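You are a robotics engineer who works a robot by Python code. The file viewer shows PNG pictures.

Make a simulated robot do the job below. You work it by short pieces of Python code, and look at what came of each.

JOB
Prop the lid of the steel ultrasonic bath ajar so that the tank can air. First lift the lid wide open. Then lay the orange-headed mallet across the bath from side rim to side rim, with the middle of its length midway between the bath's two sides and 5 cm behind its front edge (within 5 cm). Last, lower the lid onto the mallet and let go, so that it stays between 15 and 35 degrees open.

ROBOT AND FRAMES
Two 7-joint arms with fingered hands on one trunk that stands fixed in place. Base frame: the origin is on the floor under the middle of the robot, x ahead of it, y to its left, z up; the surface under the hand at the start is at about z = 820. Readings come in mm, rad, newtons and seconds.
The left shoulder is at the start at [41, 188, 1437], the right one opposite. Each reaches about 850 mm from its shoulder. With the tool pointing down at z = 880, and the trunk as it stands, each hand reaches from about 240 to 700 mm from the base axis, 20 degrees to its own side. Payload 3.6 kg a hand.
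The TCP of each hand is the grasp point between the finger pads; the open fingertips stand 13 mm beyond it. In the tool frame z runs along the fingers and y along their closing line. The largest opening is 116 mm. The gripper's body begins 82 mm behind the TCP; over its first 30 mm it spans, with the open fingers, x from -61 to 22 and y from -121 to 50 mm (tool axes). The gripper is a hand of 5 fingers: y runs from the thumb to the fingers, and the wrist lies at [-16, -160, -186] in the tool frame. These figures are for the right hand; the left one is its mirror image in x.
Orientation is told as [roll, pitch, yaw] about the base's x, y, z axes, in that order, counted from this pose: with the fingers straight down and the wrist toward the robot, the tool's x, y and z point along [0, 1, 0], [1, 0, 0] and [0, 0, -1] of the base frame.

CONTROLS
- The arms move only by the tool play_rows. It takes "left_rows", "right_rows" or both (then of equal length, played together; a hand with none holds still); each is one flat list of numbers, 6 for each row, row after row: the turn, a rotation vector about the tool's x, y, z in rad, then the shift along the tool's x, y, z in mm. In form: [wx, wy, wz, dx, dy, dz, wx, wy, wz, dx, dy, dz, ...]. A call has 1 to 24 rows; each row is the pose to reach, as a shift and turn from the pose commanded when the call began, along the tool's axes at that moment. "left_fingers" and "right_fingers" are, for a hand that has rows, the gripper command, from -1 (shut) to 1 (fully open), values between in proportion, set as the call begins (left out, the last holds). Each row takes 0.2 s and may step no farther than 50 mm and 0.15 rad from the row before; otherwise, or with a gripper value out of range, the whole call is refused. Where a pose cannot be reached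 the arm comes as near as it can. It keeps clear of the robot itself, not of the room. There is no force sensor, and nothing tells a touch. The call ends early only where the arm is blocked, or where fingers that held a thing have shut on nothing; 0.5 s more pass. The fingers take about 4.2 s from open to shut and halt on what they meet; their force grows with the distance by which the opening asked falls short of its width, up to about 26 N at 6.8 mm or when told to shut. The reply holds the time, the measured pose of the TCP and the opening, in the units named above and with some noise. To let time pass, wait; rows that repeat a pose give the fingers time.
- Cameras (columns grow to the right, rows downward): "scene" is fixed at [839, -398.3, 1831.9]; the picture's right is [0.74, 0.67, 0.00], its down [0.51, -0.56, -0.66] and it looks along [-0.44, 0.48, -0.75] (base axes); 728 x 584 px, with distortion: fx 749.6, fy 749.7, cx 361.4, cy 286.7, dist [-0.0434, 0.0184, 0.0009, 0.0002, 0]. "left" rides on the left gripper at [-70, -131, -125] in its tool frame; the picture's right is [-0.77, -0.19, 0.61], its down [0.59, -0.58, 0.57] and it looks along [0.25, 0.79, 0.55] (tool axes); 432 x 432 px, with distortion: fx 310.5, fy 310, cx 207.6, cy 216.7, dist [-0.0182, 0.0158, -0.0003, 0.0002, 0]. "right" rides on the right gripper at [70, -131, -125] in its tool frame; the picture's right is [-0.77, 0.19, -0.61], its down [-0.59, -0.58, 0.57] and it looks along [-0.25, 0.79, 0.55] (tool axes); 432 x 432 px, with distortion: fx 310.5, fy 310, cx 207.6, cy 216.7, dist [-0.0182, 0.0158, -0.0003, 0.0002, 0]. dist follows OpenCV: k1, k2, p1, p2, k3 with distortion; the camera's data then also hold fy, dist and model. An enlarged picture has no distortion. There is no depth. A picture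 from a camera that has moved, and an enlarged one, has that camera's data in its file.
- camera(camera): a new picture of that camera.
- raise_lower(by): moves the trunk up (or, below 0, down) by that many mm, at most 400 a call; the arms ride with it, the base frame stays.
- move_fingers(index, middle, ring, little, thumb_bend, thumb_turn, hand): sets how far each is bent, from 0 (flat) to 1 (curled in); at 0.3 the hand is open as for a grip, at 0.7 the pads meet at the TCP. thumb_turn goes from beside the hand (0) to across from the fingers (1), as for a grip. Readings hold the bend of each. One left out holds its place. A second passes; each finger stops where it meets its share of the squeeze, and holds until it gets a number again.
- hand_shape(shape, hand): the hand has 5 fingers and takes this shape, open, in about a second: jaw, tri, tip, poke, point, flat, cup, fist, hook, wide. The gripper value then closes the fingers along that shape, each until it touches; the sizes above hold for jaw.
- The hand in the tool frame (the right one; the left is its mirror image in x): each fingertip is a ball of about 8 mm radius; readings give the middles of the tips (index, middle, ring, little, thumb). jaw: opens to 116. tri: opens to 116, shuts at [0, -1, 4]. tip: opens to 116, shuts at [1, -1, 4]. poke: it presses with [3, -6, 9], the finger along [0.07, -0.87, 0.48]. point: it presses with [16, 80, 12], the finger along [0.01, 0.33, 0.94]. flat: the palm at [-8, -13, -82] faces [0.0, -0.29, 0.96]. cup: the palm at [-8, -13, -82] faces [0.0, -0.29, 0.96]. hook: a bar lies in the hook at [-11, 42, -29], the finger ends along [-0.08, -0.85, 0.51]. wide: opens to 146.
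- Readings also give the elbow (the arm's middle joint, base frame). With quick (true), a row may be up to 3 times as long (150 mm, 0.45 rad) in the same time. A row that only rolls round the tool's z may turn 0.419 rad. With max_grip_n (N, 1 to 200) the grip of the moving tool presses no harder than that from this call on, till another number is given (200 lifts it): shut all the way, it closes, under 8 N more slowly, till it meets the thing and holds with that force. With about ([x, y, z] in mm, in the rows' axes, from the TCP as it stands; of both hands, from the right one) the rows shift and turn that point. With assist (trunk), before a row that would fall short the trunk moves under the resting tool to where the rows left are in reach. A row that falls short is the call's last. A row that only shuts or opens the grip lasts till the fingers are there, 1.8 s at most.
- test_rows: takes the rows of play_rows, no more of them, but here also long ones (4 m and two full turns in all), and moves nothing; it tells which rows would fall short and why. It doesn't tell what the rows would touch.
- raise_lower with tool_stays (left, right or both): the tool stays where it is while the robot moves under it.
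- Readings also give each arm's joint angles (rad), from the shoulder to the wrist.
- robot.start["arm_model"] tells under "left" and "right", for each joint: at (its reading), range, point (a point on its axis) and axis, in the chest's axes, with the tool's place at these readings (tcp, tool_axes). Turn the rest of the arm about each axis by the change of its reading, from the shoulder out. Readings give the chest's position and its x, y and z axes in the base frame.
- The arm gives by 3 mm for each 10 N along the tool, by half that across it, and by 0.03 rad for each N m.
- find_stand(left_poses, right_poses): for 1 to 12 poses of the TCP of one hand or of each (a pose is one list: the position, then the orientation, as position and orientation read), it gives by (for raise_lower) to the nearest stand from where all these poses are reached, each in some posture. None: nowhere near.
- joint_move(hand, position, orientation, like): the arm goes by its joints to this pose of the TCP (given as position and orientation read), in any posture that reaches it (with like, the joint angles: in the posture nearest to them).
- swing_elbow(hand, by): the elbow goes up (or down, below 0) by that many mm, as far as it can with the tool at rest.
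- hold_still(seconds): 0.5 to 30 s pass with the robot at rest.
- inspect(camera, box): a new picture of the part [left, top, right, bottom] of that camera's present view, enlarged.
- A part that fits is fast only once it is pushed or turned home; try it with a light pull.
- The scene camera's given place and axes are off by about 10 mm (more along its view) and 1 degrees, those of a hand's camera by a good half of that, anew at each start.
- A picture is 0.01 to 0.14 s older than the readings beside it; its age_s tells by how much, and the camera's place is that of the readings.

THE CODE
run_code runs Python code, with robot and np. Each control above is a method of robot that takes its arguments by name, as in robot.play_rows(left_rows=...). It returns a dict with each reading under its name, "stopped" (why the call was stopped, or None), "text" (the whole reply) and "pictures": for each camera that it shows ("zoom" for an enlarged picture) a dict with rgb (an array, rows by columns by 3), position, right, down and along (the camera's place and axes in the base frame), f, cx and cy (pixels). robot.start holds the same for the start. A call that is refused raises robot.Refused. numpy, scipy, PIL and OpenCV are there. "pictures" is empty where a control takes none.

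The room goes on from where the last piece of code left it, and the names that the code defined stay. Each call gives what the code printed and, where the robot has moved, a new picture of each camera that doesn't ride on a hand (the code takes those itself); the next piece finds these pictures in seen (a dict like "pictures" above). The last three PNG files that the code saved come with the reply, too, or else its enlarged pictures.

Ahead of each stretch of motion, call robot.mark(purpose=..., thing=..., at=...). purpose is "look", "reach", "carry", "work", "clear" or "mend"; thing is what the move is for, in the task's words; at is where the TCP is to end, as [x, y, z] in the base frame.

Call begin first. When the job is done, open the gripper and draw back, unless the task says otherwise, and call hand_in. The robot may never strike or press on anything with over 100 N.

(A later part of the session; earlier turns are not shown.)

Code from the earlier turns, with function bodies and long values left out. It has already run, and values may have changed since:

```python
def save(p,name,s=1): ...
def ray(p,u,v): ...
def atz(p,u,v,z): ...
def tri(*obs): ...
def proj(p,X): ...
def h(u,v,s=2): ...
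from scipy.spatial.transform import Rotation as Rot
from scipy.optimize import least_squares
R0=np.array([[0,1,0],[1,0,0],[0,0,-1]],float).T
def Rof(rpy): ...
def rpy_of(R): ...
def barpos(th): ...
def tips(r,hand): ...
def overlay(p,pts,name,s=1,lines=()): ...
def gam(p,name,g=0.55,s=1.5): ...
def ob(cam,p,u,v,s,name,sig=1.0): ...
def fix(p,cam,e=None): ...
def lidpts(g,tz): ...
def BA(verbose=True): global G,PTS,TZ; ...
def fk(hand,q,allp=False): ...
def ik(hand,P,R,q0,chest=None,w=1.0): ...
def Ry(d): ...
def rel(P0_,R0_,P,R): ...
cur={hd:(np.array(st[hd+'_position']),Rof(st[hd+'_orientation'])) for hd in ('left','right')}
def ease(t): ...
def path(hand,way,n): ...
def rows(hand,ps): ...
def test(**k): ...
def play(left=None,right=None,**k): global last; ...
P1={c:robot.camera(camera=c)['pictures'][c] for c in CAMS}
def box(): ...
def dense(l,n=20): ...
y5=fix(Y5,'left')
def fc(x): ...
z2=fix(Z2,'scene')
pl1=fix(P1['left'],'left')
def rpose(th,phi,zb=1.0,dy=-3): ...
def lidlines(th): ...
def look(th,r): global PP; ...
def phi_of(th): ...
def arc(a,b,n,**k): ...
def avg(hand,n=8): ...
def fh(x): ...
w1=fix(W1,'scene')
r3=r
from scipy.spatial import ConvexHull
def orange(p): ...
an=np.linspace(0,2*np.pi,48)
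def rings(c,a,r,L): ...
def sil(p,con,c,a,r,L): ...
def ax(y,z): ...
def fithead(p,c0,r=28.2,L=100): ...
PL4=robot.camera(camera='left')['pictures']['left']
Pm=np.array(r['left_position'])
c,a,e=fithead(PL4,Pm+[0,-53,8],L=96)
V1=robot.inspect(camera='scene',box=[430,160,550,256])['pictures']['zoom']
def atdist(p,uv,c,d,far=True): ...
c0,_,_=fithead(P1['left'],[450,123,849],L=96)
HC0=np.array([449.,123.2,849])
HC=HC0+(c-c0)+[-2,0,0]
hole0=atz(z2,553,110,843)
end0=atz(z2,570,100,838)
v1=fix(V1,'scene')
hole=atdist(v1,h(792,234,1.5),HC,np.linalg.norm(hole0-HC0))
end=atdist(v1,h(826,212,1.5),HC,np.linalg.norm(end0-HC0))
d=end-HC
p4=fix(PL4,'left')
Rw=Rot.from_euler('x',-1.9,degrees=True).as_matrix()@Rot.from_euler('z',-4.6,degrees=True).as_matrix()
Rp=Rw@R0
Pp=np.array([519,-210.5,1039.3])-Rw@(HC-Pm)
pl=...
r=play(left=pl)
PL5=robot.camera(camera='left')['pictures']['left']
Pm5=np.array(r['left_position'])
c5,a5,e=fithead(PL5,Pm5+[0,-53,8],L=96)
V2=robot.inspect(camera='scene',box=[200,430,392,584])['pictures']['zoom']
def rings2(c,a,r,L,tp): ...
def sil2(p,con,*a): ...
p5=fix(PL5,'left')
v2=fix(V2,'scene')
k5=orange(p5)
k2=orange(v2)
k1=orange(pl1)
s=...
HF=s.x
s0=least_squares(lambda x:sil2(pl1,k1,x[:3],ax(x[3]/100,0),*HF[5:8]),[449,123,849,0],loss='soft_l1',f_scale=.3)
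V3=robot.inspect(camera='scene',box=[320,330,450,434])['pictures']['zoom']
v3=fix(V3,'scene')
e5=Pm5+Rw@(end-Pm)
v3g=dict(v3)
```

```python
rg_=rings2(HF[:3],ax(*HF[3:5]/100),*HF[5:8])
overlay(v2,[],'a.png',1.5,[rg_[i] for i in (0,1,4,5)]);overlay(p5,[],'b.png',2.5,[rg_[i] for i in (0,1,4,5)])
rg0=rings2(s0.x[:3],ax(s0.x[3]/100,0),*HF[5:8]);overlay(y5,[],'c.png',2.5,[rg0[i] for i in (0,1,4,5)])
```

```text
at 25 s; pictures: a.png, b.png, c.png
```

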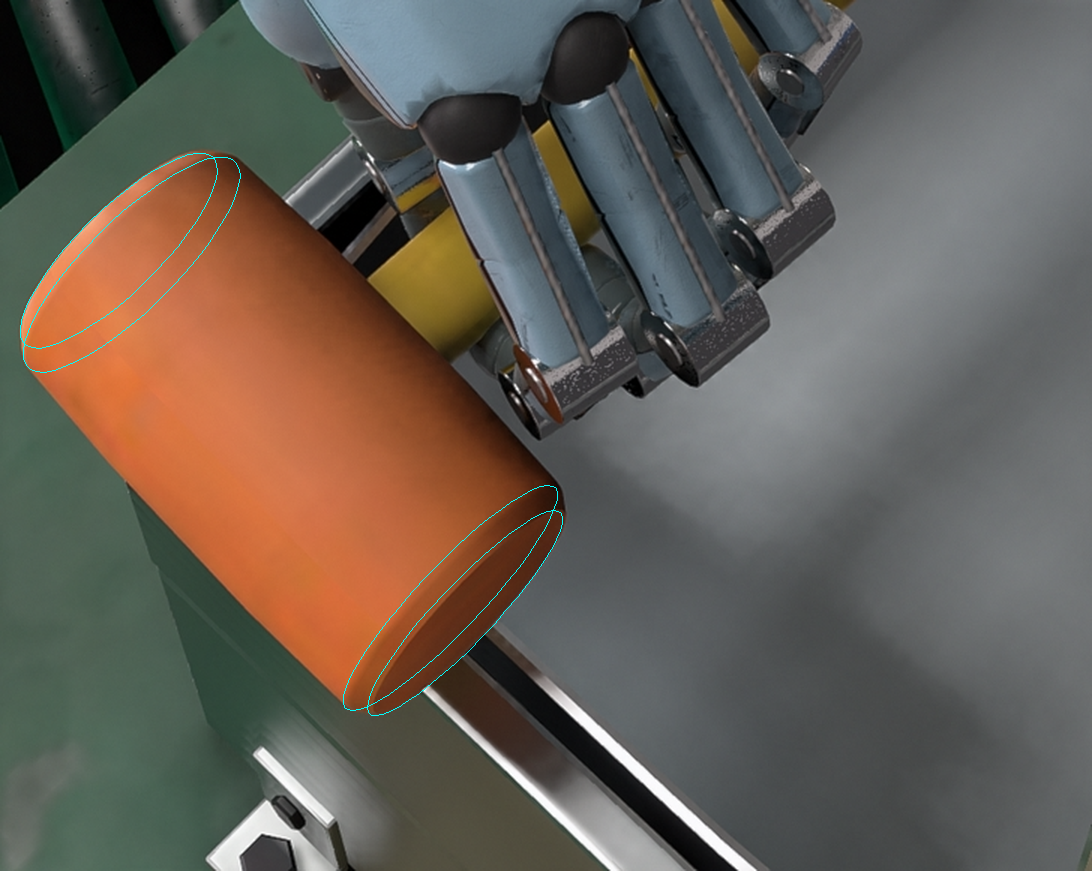

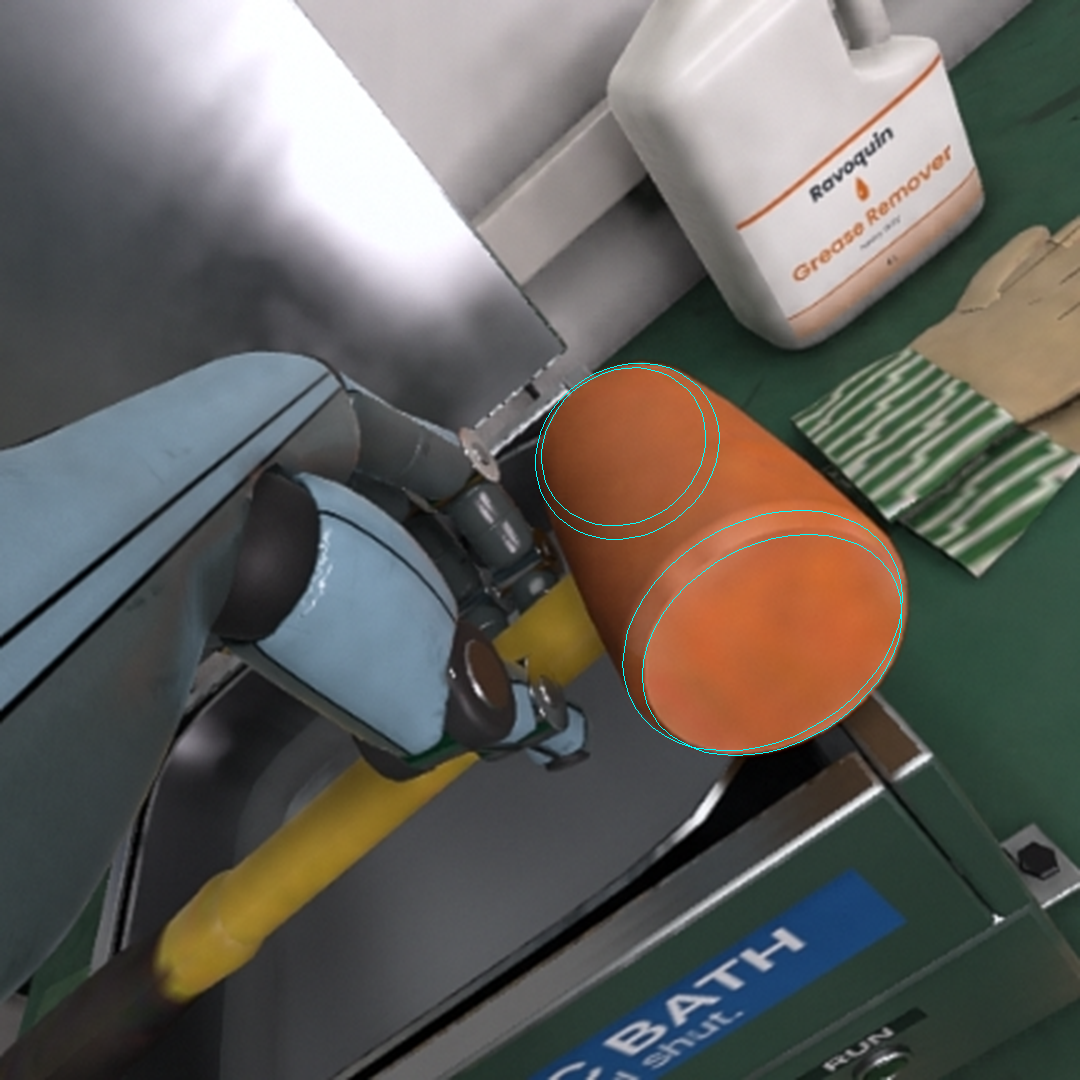

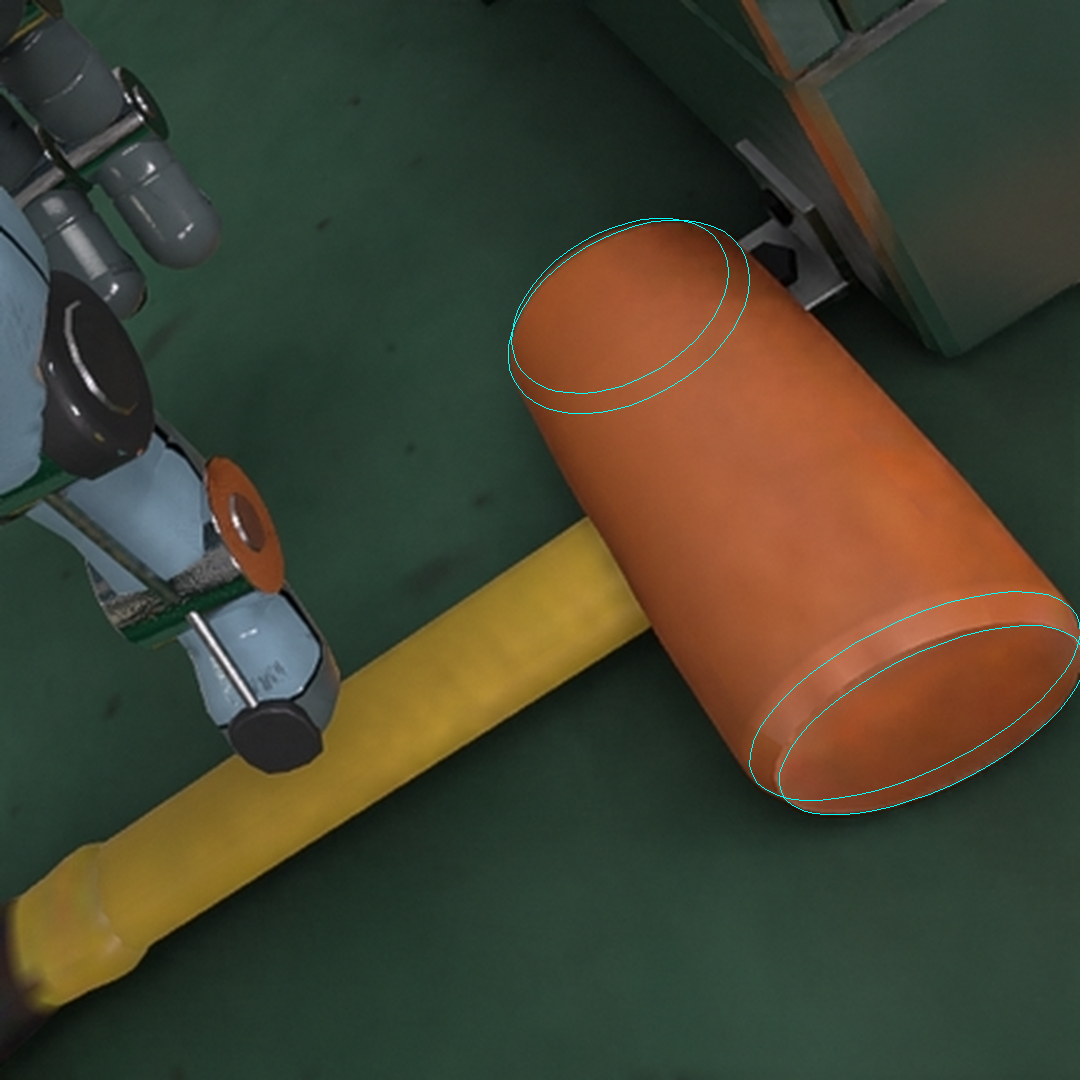

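```python
Rc=Rot.from_euler('x',0.5,degrees=True).as_matrix()@Ry(-5.5)
Pq=np.array([520,-211.3,1038.5])+Rc@(cur['left'][0]-HF[:3]);Rq=Rc@cur['left'][1]
robot.mark(purpose='carry',thing="orange-headed mallet",at=[float(v) for v in Pq])
r=play(left=path('left',[(Pq,Rq)],4))
def headfit(x0,show=True):
    pa=fix(robot.camera(camera='left')['pictures']['left'],'left');pb=fix(robot.inspect(camera='scene',box=[190,430,382,584])['pictures']['zoom'],'scene')
    pk=[(p,orange(p)) for p in (pa,pb)]
    s=least_squares(lambda x:np.concatenate([sil2(p,k,x[:3],ax(*x[3:5]/100),*HF[5:8]) for p,k in pk]),x0,loss='cauchy',f_scale=.5)
    g_=rings2(s.x[:3],ax(*s.x[3:5]/100),*HF[5:8]);g_=[g_[i] for i in (0,5)]
    overlay(pa,[],'a.png',2,g_);overlay(pb,[],'b.png',1.2,g_)
    return s.x
print(headfit([520,-211,1039,0,0]))
V4=robot.inspect(camera='scene',box=[320,330,450,434])['pictures']['zoom'];gam(V4,'c.png',.6,1.5)
```

```text
t 26.2 stopped None
left [ 520.7 -157.8 1030. ] [-0.013, -0.1, -0.077] err(tool) [-2.43  4.04 -4.43  0.5   1.72 -0.05] w 12.2 
 tips [[-7.4, 13.4, 4.9], [9.4, 13.8, 4.3], [27.7, 16.5, -1.1], [43.7, 10.0, -16.2], [-0.5, -14.5, 2.7]] 
 q [0.897, 0.087, -1.26, 1.401, -0.072, -1.346, 1.468] elbow [279.0, 154.9, 1230.8]
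[ 519.22 -210.86 1038.23   -3.09   -1.16]
at 26 s; pictures: scene, a.png, b.png, c.png
```

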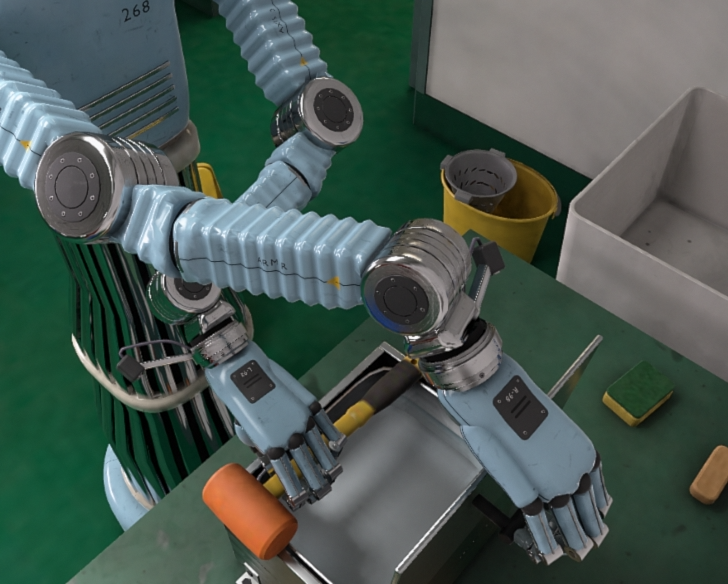

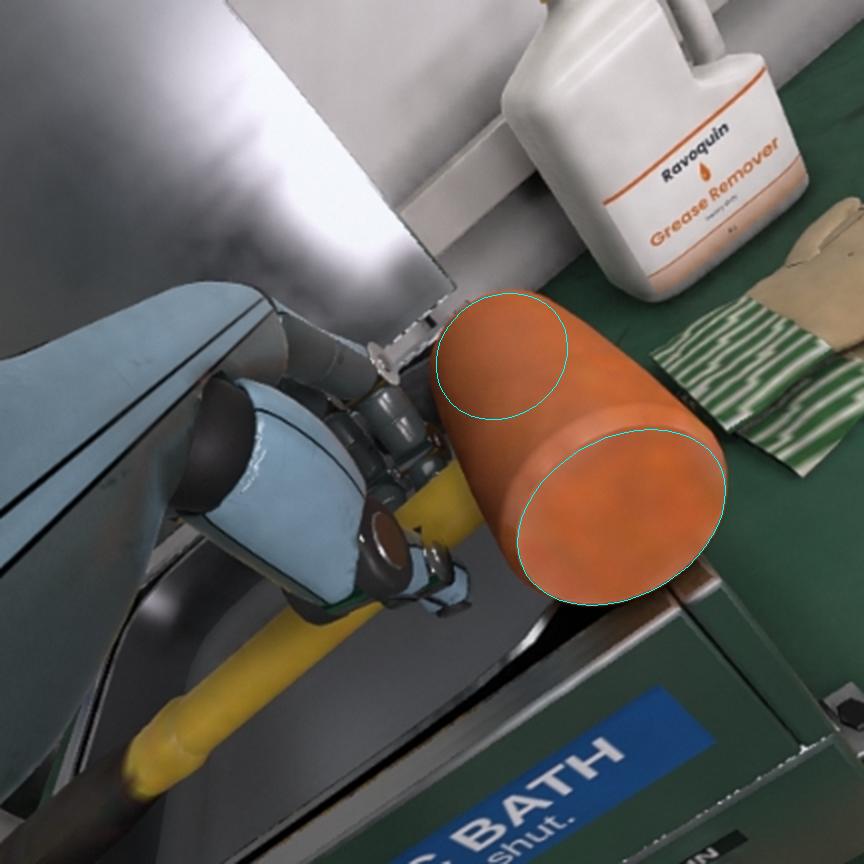

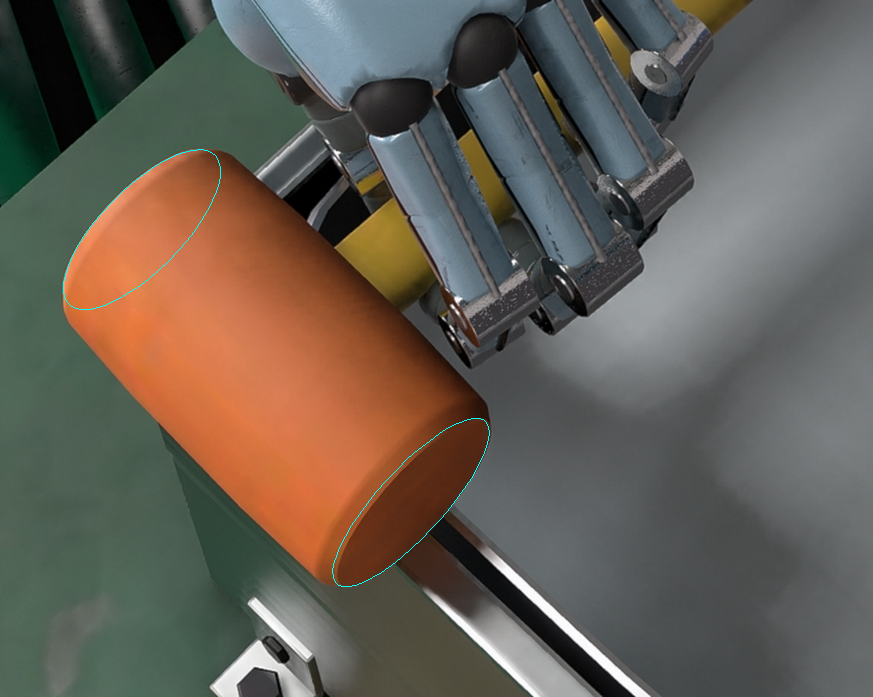

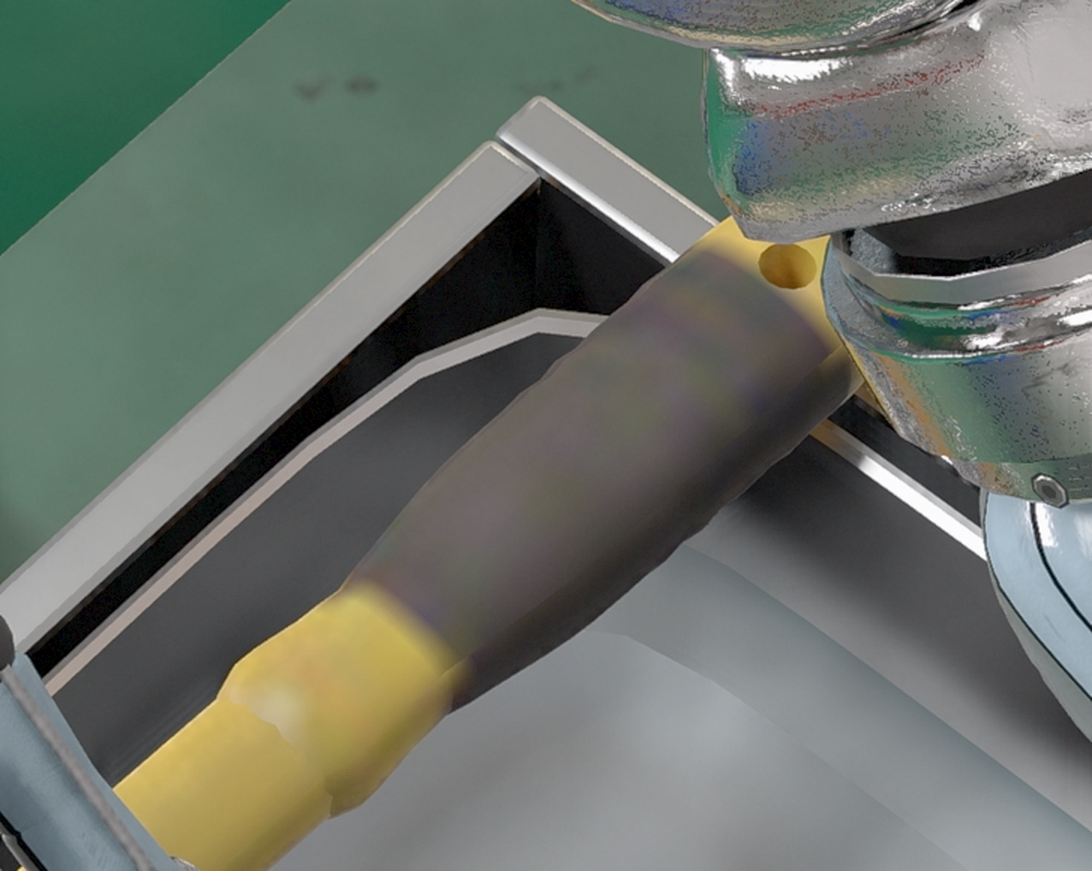

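```python
v4=fix(V4,'scene');hc=np.array([519.2,-210.9,1038.2])
for d in (275,279,283): print(d,atdist(v4,h(788,266,1.5),hc,d))
print('liner',tri((v4,*h(538,308,1.5)),(p4,*h(905,462,2.5)),(fix(PP['left'],'left'),*h(690,101,2.5))),tri((v4,*h(415,356,1.5)),(p4,*h(975,467,2.5))))
print('rim',tri((v4,*h(540,95,1.5)),(p4,*h(941,586,2.5))))
V5=robot.inspect(camera='left',box=[0,262,170,432])['pictures']['zoom'];gam(V5,'a.png',.6,2.5)
V6=dict(rgb=P1['left']['rgb'][350:432,90:230]);gam(V6,'b.png',.6,8)
```

```text
275 [ 527.02   63.99 1037.29]
279 [ 524.33   67.95 1030.46]
283 [ 521.75   71.73 1023.93]
liner (array([ 498.69,   59.86, 1015.53]), [14.9, 4.2, 11.0]) (array([ 487.16,   40.28, 1005.86]), [11.1, 11.1])
rim (array([ 465.45,   78.86, 1009.48]), [0.2, 0.2])
at 26 s; pictures: a.png, b.png
```

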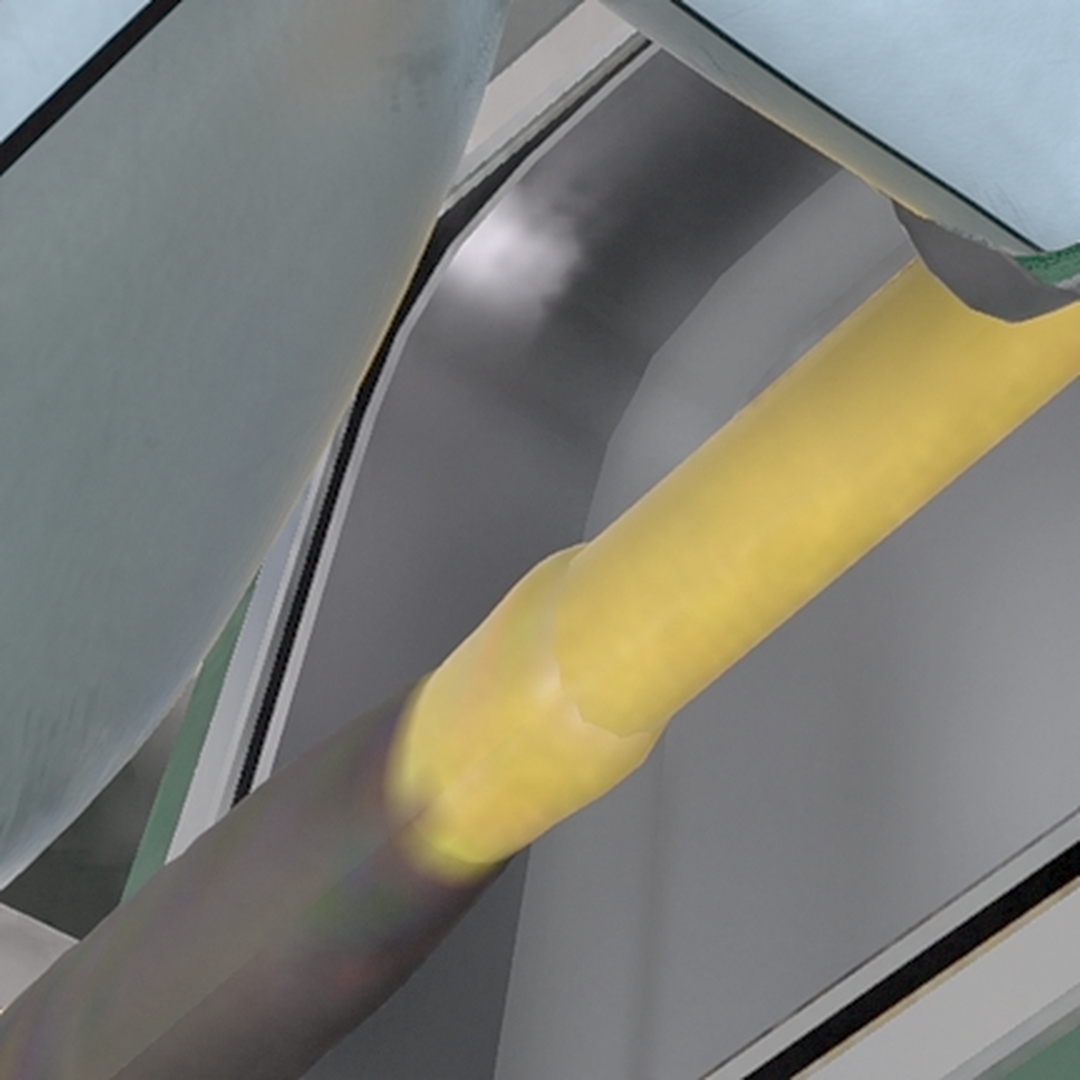

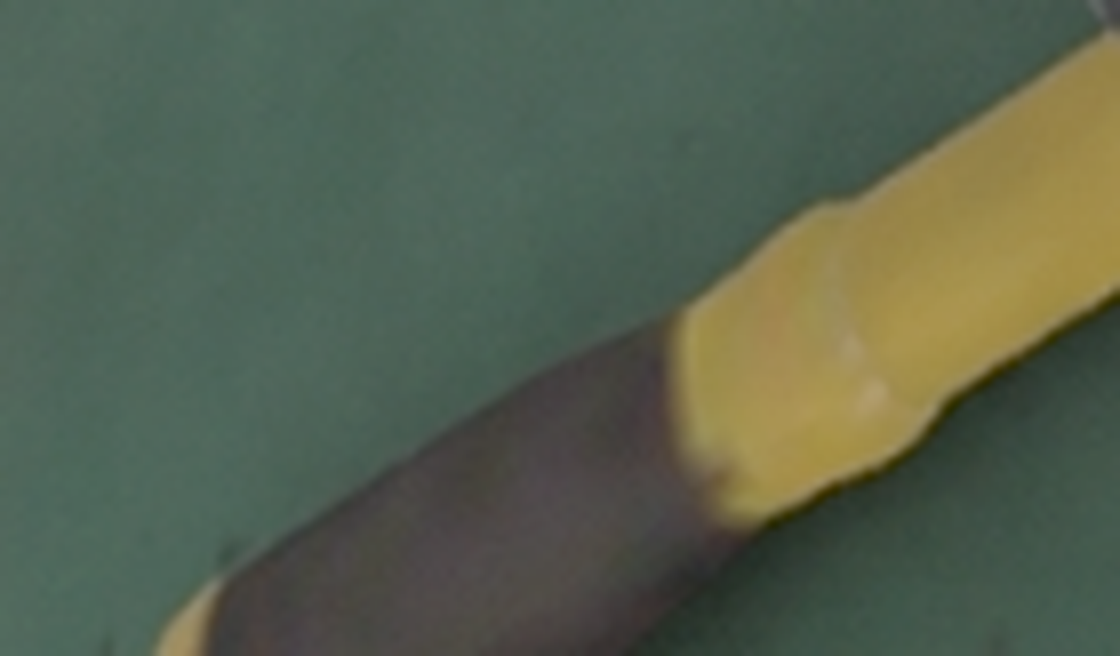

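```python
print('liner',tri((v4,*h(538,308,1.5)),(p4,*h(975,467,2.5))))
zl=tri((v4,*h(538,308,1.5)),(p4,*h(975,467,2.5)))[0][2]
print([atz(v4,*h(*uv,1.5),zl) for uv in [(900,472),(885,490)]],[atz(w1,*h(*uv,1.5),zl) for uv in [(880,870),(916,870)]])
v5=fix(V5,'left')
print('collar side',tri((v5,*h(420,815,2.5)),(v4,*h(345,585,1.5))))
```

```text
liner (array([ 492.08,   48.98, 1008.45]), [0.8, 0.8])
[array([ 552.59,   62.62, 1008.45]), array([ 552.92,   58.54, 1008.45])] [array([ 632.38, -202.71, 1008.45]), array([ 636.48, -199.02, 1008.45])]
collar side (array([ 513.02,  -20.91, 1031.99]), [0.4, 0.4])
at 26 s; pictures: none, as the robot has not moved
```

```python
robot.mark(purpose='clear',thing="orange-headed mallet",at=[420,235,1020])
r=play(left=[cur['left']],left_fingers=-0.14)
print(headfit([520,-211,1039,0,0]))
V4=robot.inspect(camera='scene',box=[320,330,450,434])['pictures']['zoom'];gam(V4,'c.png',.6,1.5)
def Rz(d): return Rot.from_euler('z',d,degrees=True).as_matrix()
Pc,Rc_=cur['left']
plr=path('left',[(Pc+[-2,22,42],Rc_),(np.array([500,-20,1090.]),Rz(-15)@R0),(np.array([450,160,1078.]),Rz(-35)@R0),(np.array([420,235,1020.]),Rz(-48)@R0)],16)
print(test(left=plr))
```

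```text
t 27.8 stopped None
left [ 520.5 -157.3 1030. ] [-0.017, -0.1, -0.078] err(tool) [-2.42 -0.06 -3.43  0.98  1.48 -0.08] w 50.7 
 tips [[-8.1, 32.5, 4.7], [10.1, 33.6, 4.7], [27.5, 33.1, -1.0], [43.9, 35.9, -16.3], [0.4, -32.9, 5.4]] 
 q [0.895, 0.089, -1.258, 1.403, -0.07, -1.344, 1.468] elbow [275.7, 152.4, 1227.6]
[ 519.25 -210.85 1039.     -3.29   -0.14]
every row is in reach
left fingertips at the last pose, as now bent (base frame): [[436.0, 206.0, 1015.0], [449.0, 218.0, 1015.0], [462.0, 230.0, 1021.0], [476.0, 239.0, 1037.0], [397.0, 260.0, 1015.0]]
at 28 s; pictures: scene, a.png, b.png, c.png
```

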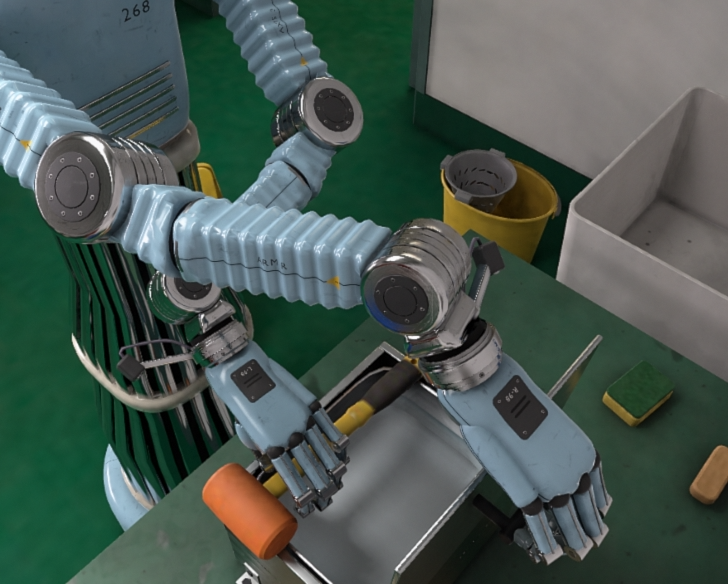

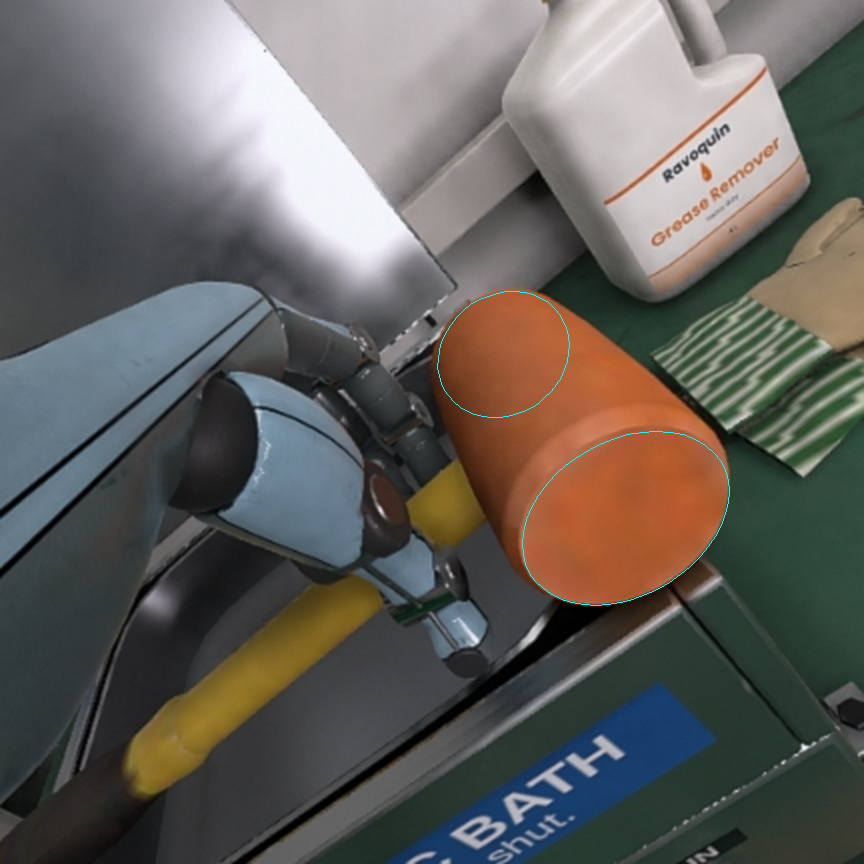

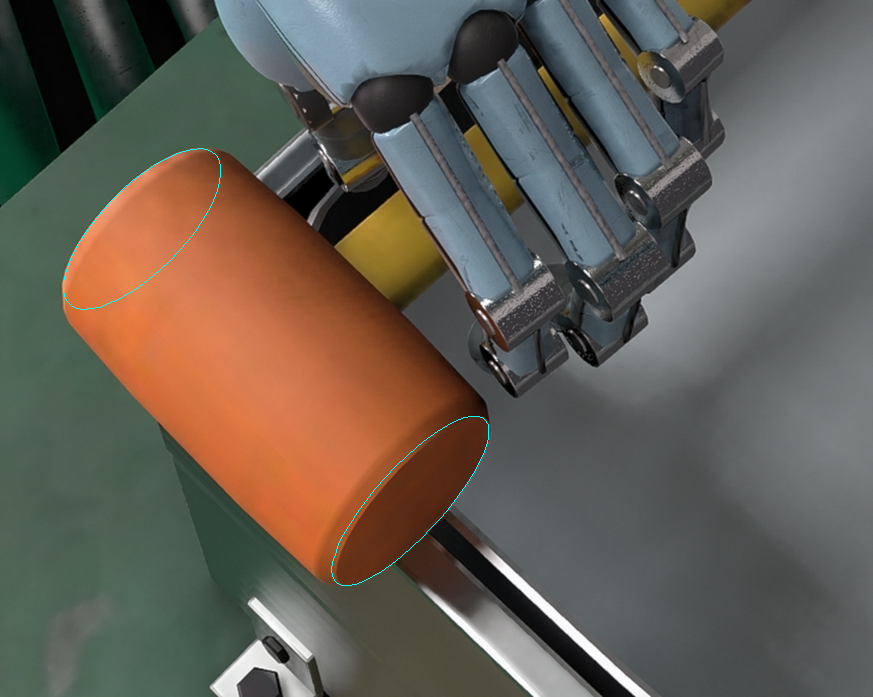

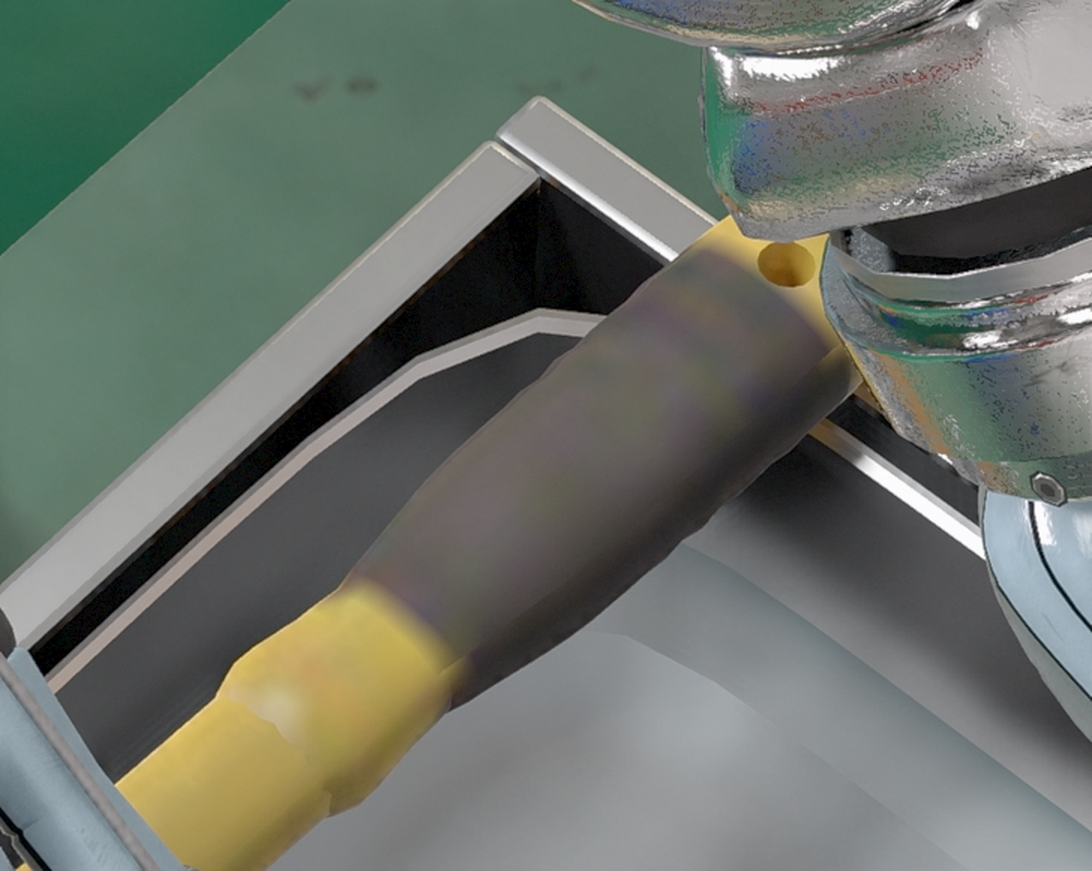

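```python
print([p[0] for p in plr[:4]])
r=play(left=plr,left_fingers=0.0)
print('right',r['right_position'],r['right_width'],r['right_fingertips'])
if not r['stopped']:
    pr=arc(94,24,20,zb=-1)
    t=test(right=pr).split('\n')[0];print(t)
    if t.startswith('every'):
        robot.mark(purpose='work',thing="lid of the ultrasonic bath",at=[float(v) for v in rpose(21,phi_of(21),zb=-1)[0]])
        r=play(right=pr)
        look(24,r);overlay(fix(PP['left'],'left'),[],'c.png',2.5,lidlines(24))
```

```text
[array([ 518.76, -154.77, 1040.63]), array([ 518.09, -147.33, 1058.57]), array([ 516.77, -134.33, 1072.64]), array([ 514.07, -111.49, 1079.96])]
t 31.5 stopped None
left [ 420.2  234.9 1021.4] [0.006, -0.001, -0.837] err(tool) [-1.    6.   -0.76  0.08  0.21 -1.4 ] w 58.0 
 tips [[-8.4, 35.9, 5.1], [9.9, 36.9, 4.6], [27.6, 36.3, -1.6], [44.2, 40.3, -16.7], [-0.9, -38.2, 5.8]] 
 q [0.984, 1.442, -1.763, 1.881, 0.717, 0.094, 0.525] elbow [167.2, 475.9, 1424.8]
right [761.6, -72.7, 1202.3] 8.2 [[8.0, 11.6, 4.7], [-9.3, 12.4, 4.0], [-27.7, 15.8, -1.2], [-43.9, 11.8, -15.8], [0.2, -9.2, 2.5]]
every row is in reach
t 35.9 stopped None
right [ 550.9  -72.9 1130.9] [-0.001, -0.938, 0.001] err(tool) [-3.83 -0.19 -0.59  0.31  0.46  1.67] w 8.4 
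 tips [[8.0, 12.8, 4.7], [-9.3, 12.4, 4.0], [-27.7, 15.8, -1.2], [-43.9, 11.8, -15.8], [0.2, -9.2, 2.5]] 
 q [0.15, 0.368, -0.721, 1.749, -1.461, -0.789, 1.733] elbow [92.8, -284.1, 1129.7]
at 36 s; pictures: scene, a.png, b.png, c.png
```

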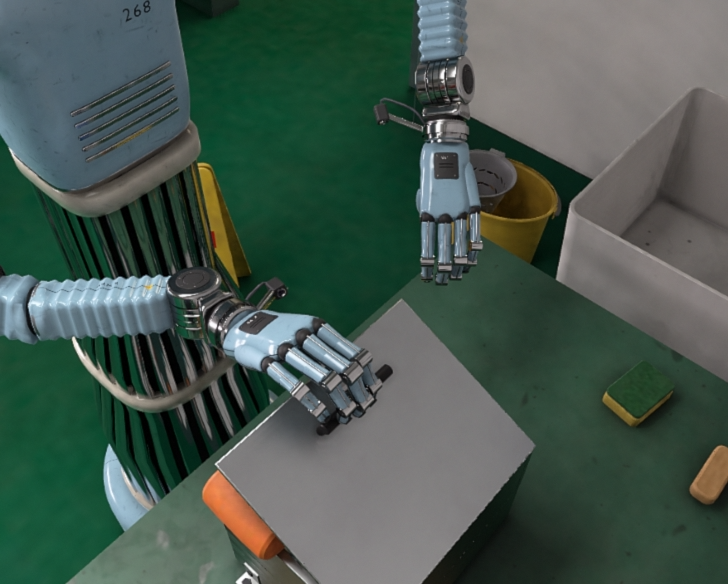

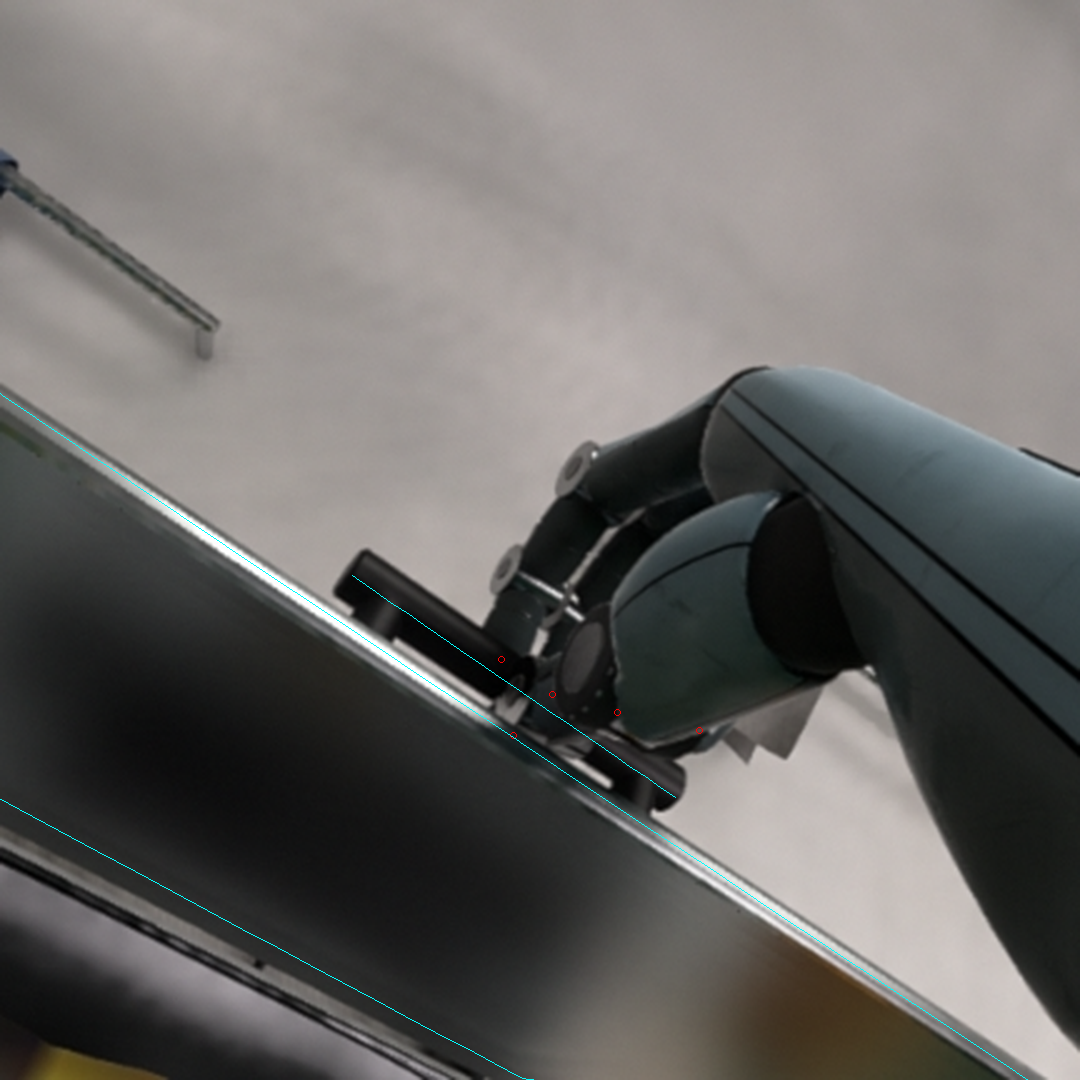

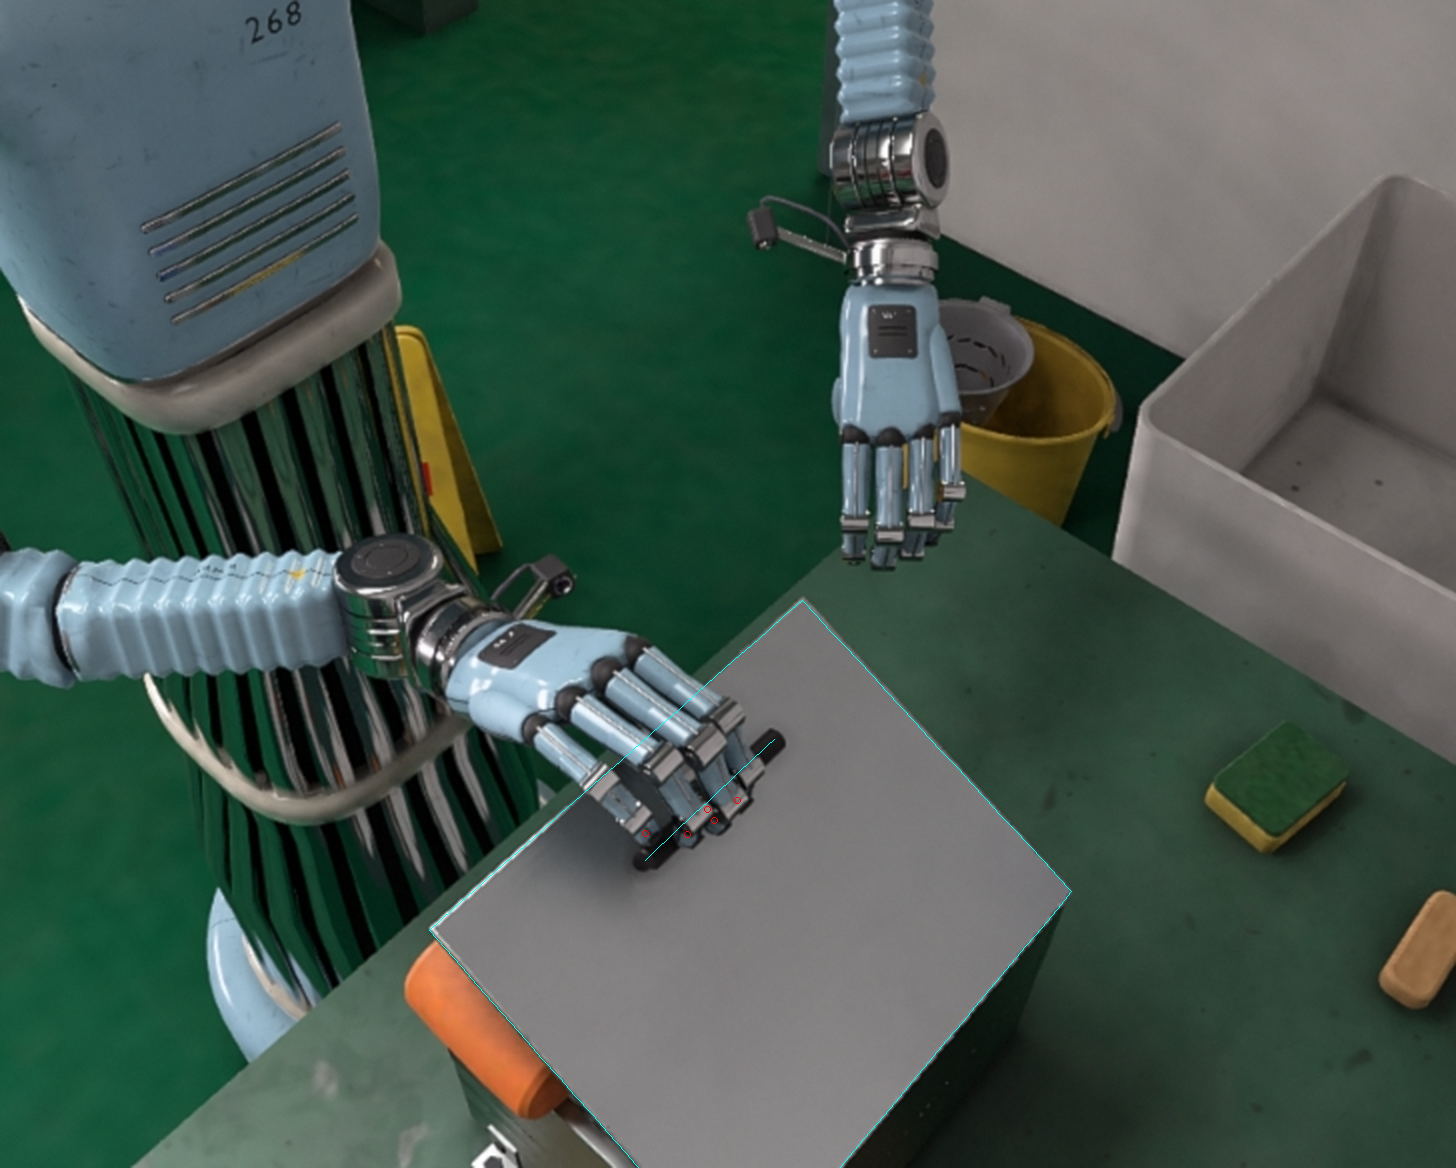

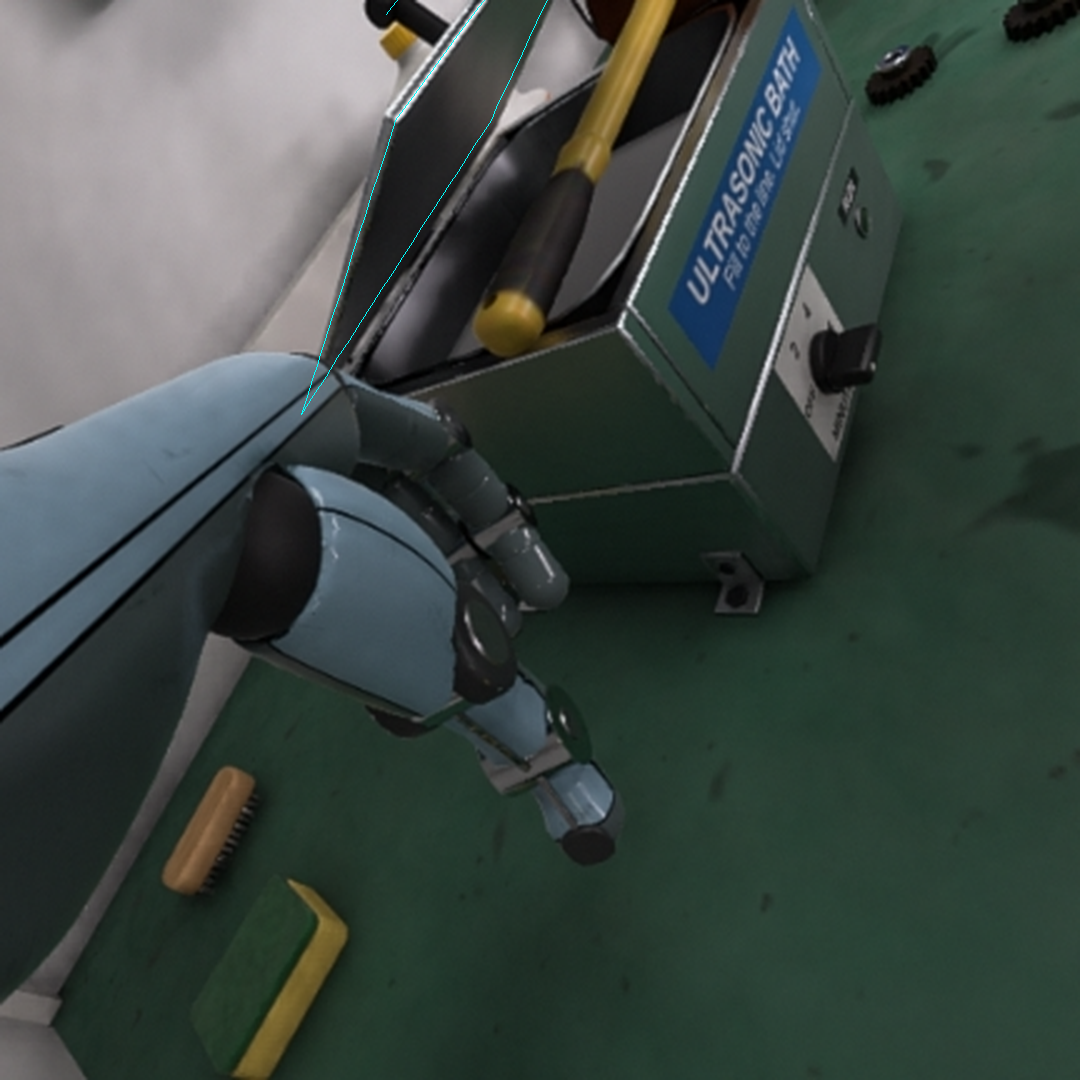

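```python
r=play(right=arc(24,21.1,3,zb=-1))
robot.mark(purpose='clear',thing="handle of the bath's lid",at=[430,-150,1240])
r=play(right=[cur['right']],right_fingers=-0.42)
look(21.3,r)
U1=robot.inspect(camera='scene',box=[190,430,382,584])['pictures']['zoom'];overlay(fix(U1,'scene'),[],'b.png',1.5,lidlines(21.3)+rings2(np.array([519.25,-210.85,1039]),ax(-.033,0),*HF[5:8])[::5])
overlay(fix(PP['left'],'left'),[],'c.png',2.5,lidlines(21.3))
```

```text
t 36.8 stopped None
right [ 546.7  -73.6 1123.7] [-0.011, -0.98, 0.017] err(tool) [ 0.06  3.12 -9.47 -0.39  2.05  2.39] w 8.3 
 tips [[8.0, 12.8, 4.7], [-10.1, 13.6, 3.3], [-28.0, 14.5, -1.3], [-43.9, 11.8, -15.8], [-0.6, -10.3, 2.8]] 
 q [0.148, 0.379, -0.75, 1.702, -1.573, -0.819, 1.848] elbow [89.9, -289.0, 1127.9]
t 38.4 stopped None
right [ 543.6  -74.7 1123.4] [0.001, -0.985, 0.003] err(tool) [-4.89  3.5  -1.67 -1.49  0.07 -0.02] w 33.7 
 tips [[7.6, 24.4, 5.9], [-9.2, 23.1, 5.0], [-28.2, 25.2, 0.0], [-44.8, 27.7, -16.3], [-0.5, -25.9, 4.4]] 
 q [0.147, 0.377, -0.754, 1.698, -1.583, -0.833, 1.861] elbow [89.9, -289.0, 1127.9]
at 38 s; pictures: scene, a.png, b.png, c.png
```

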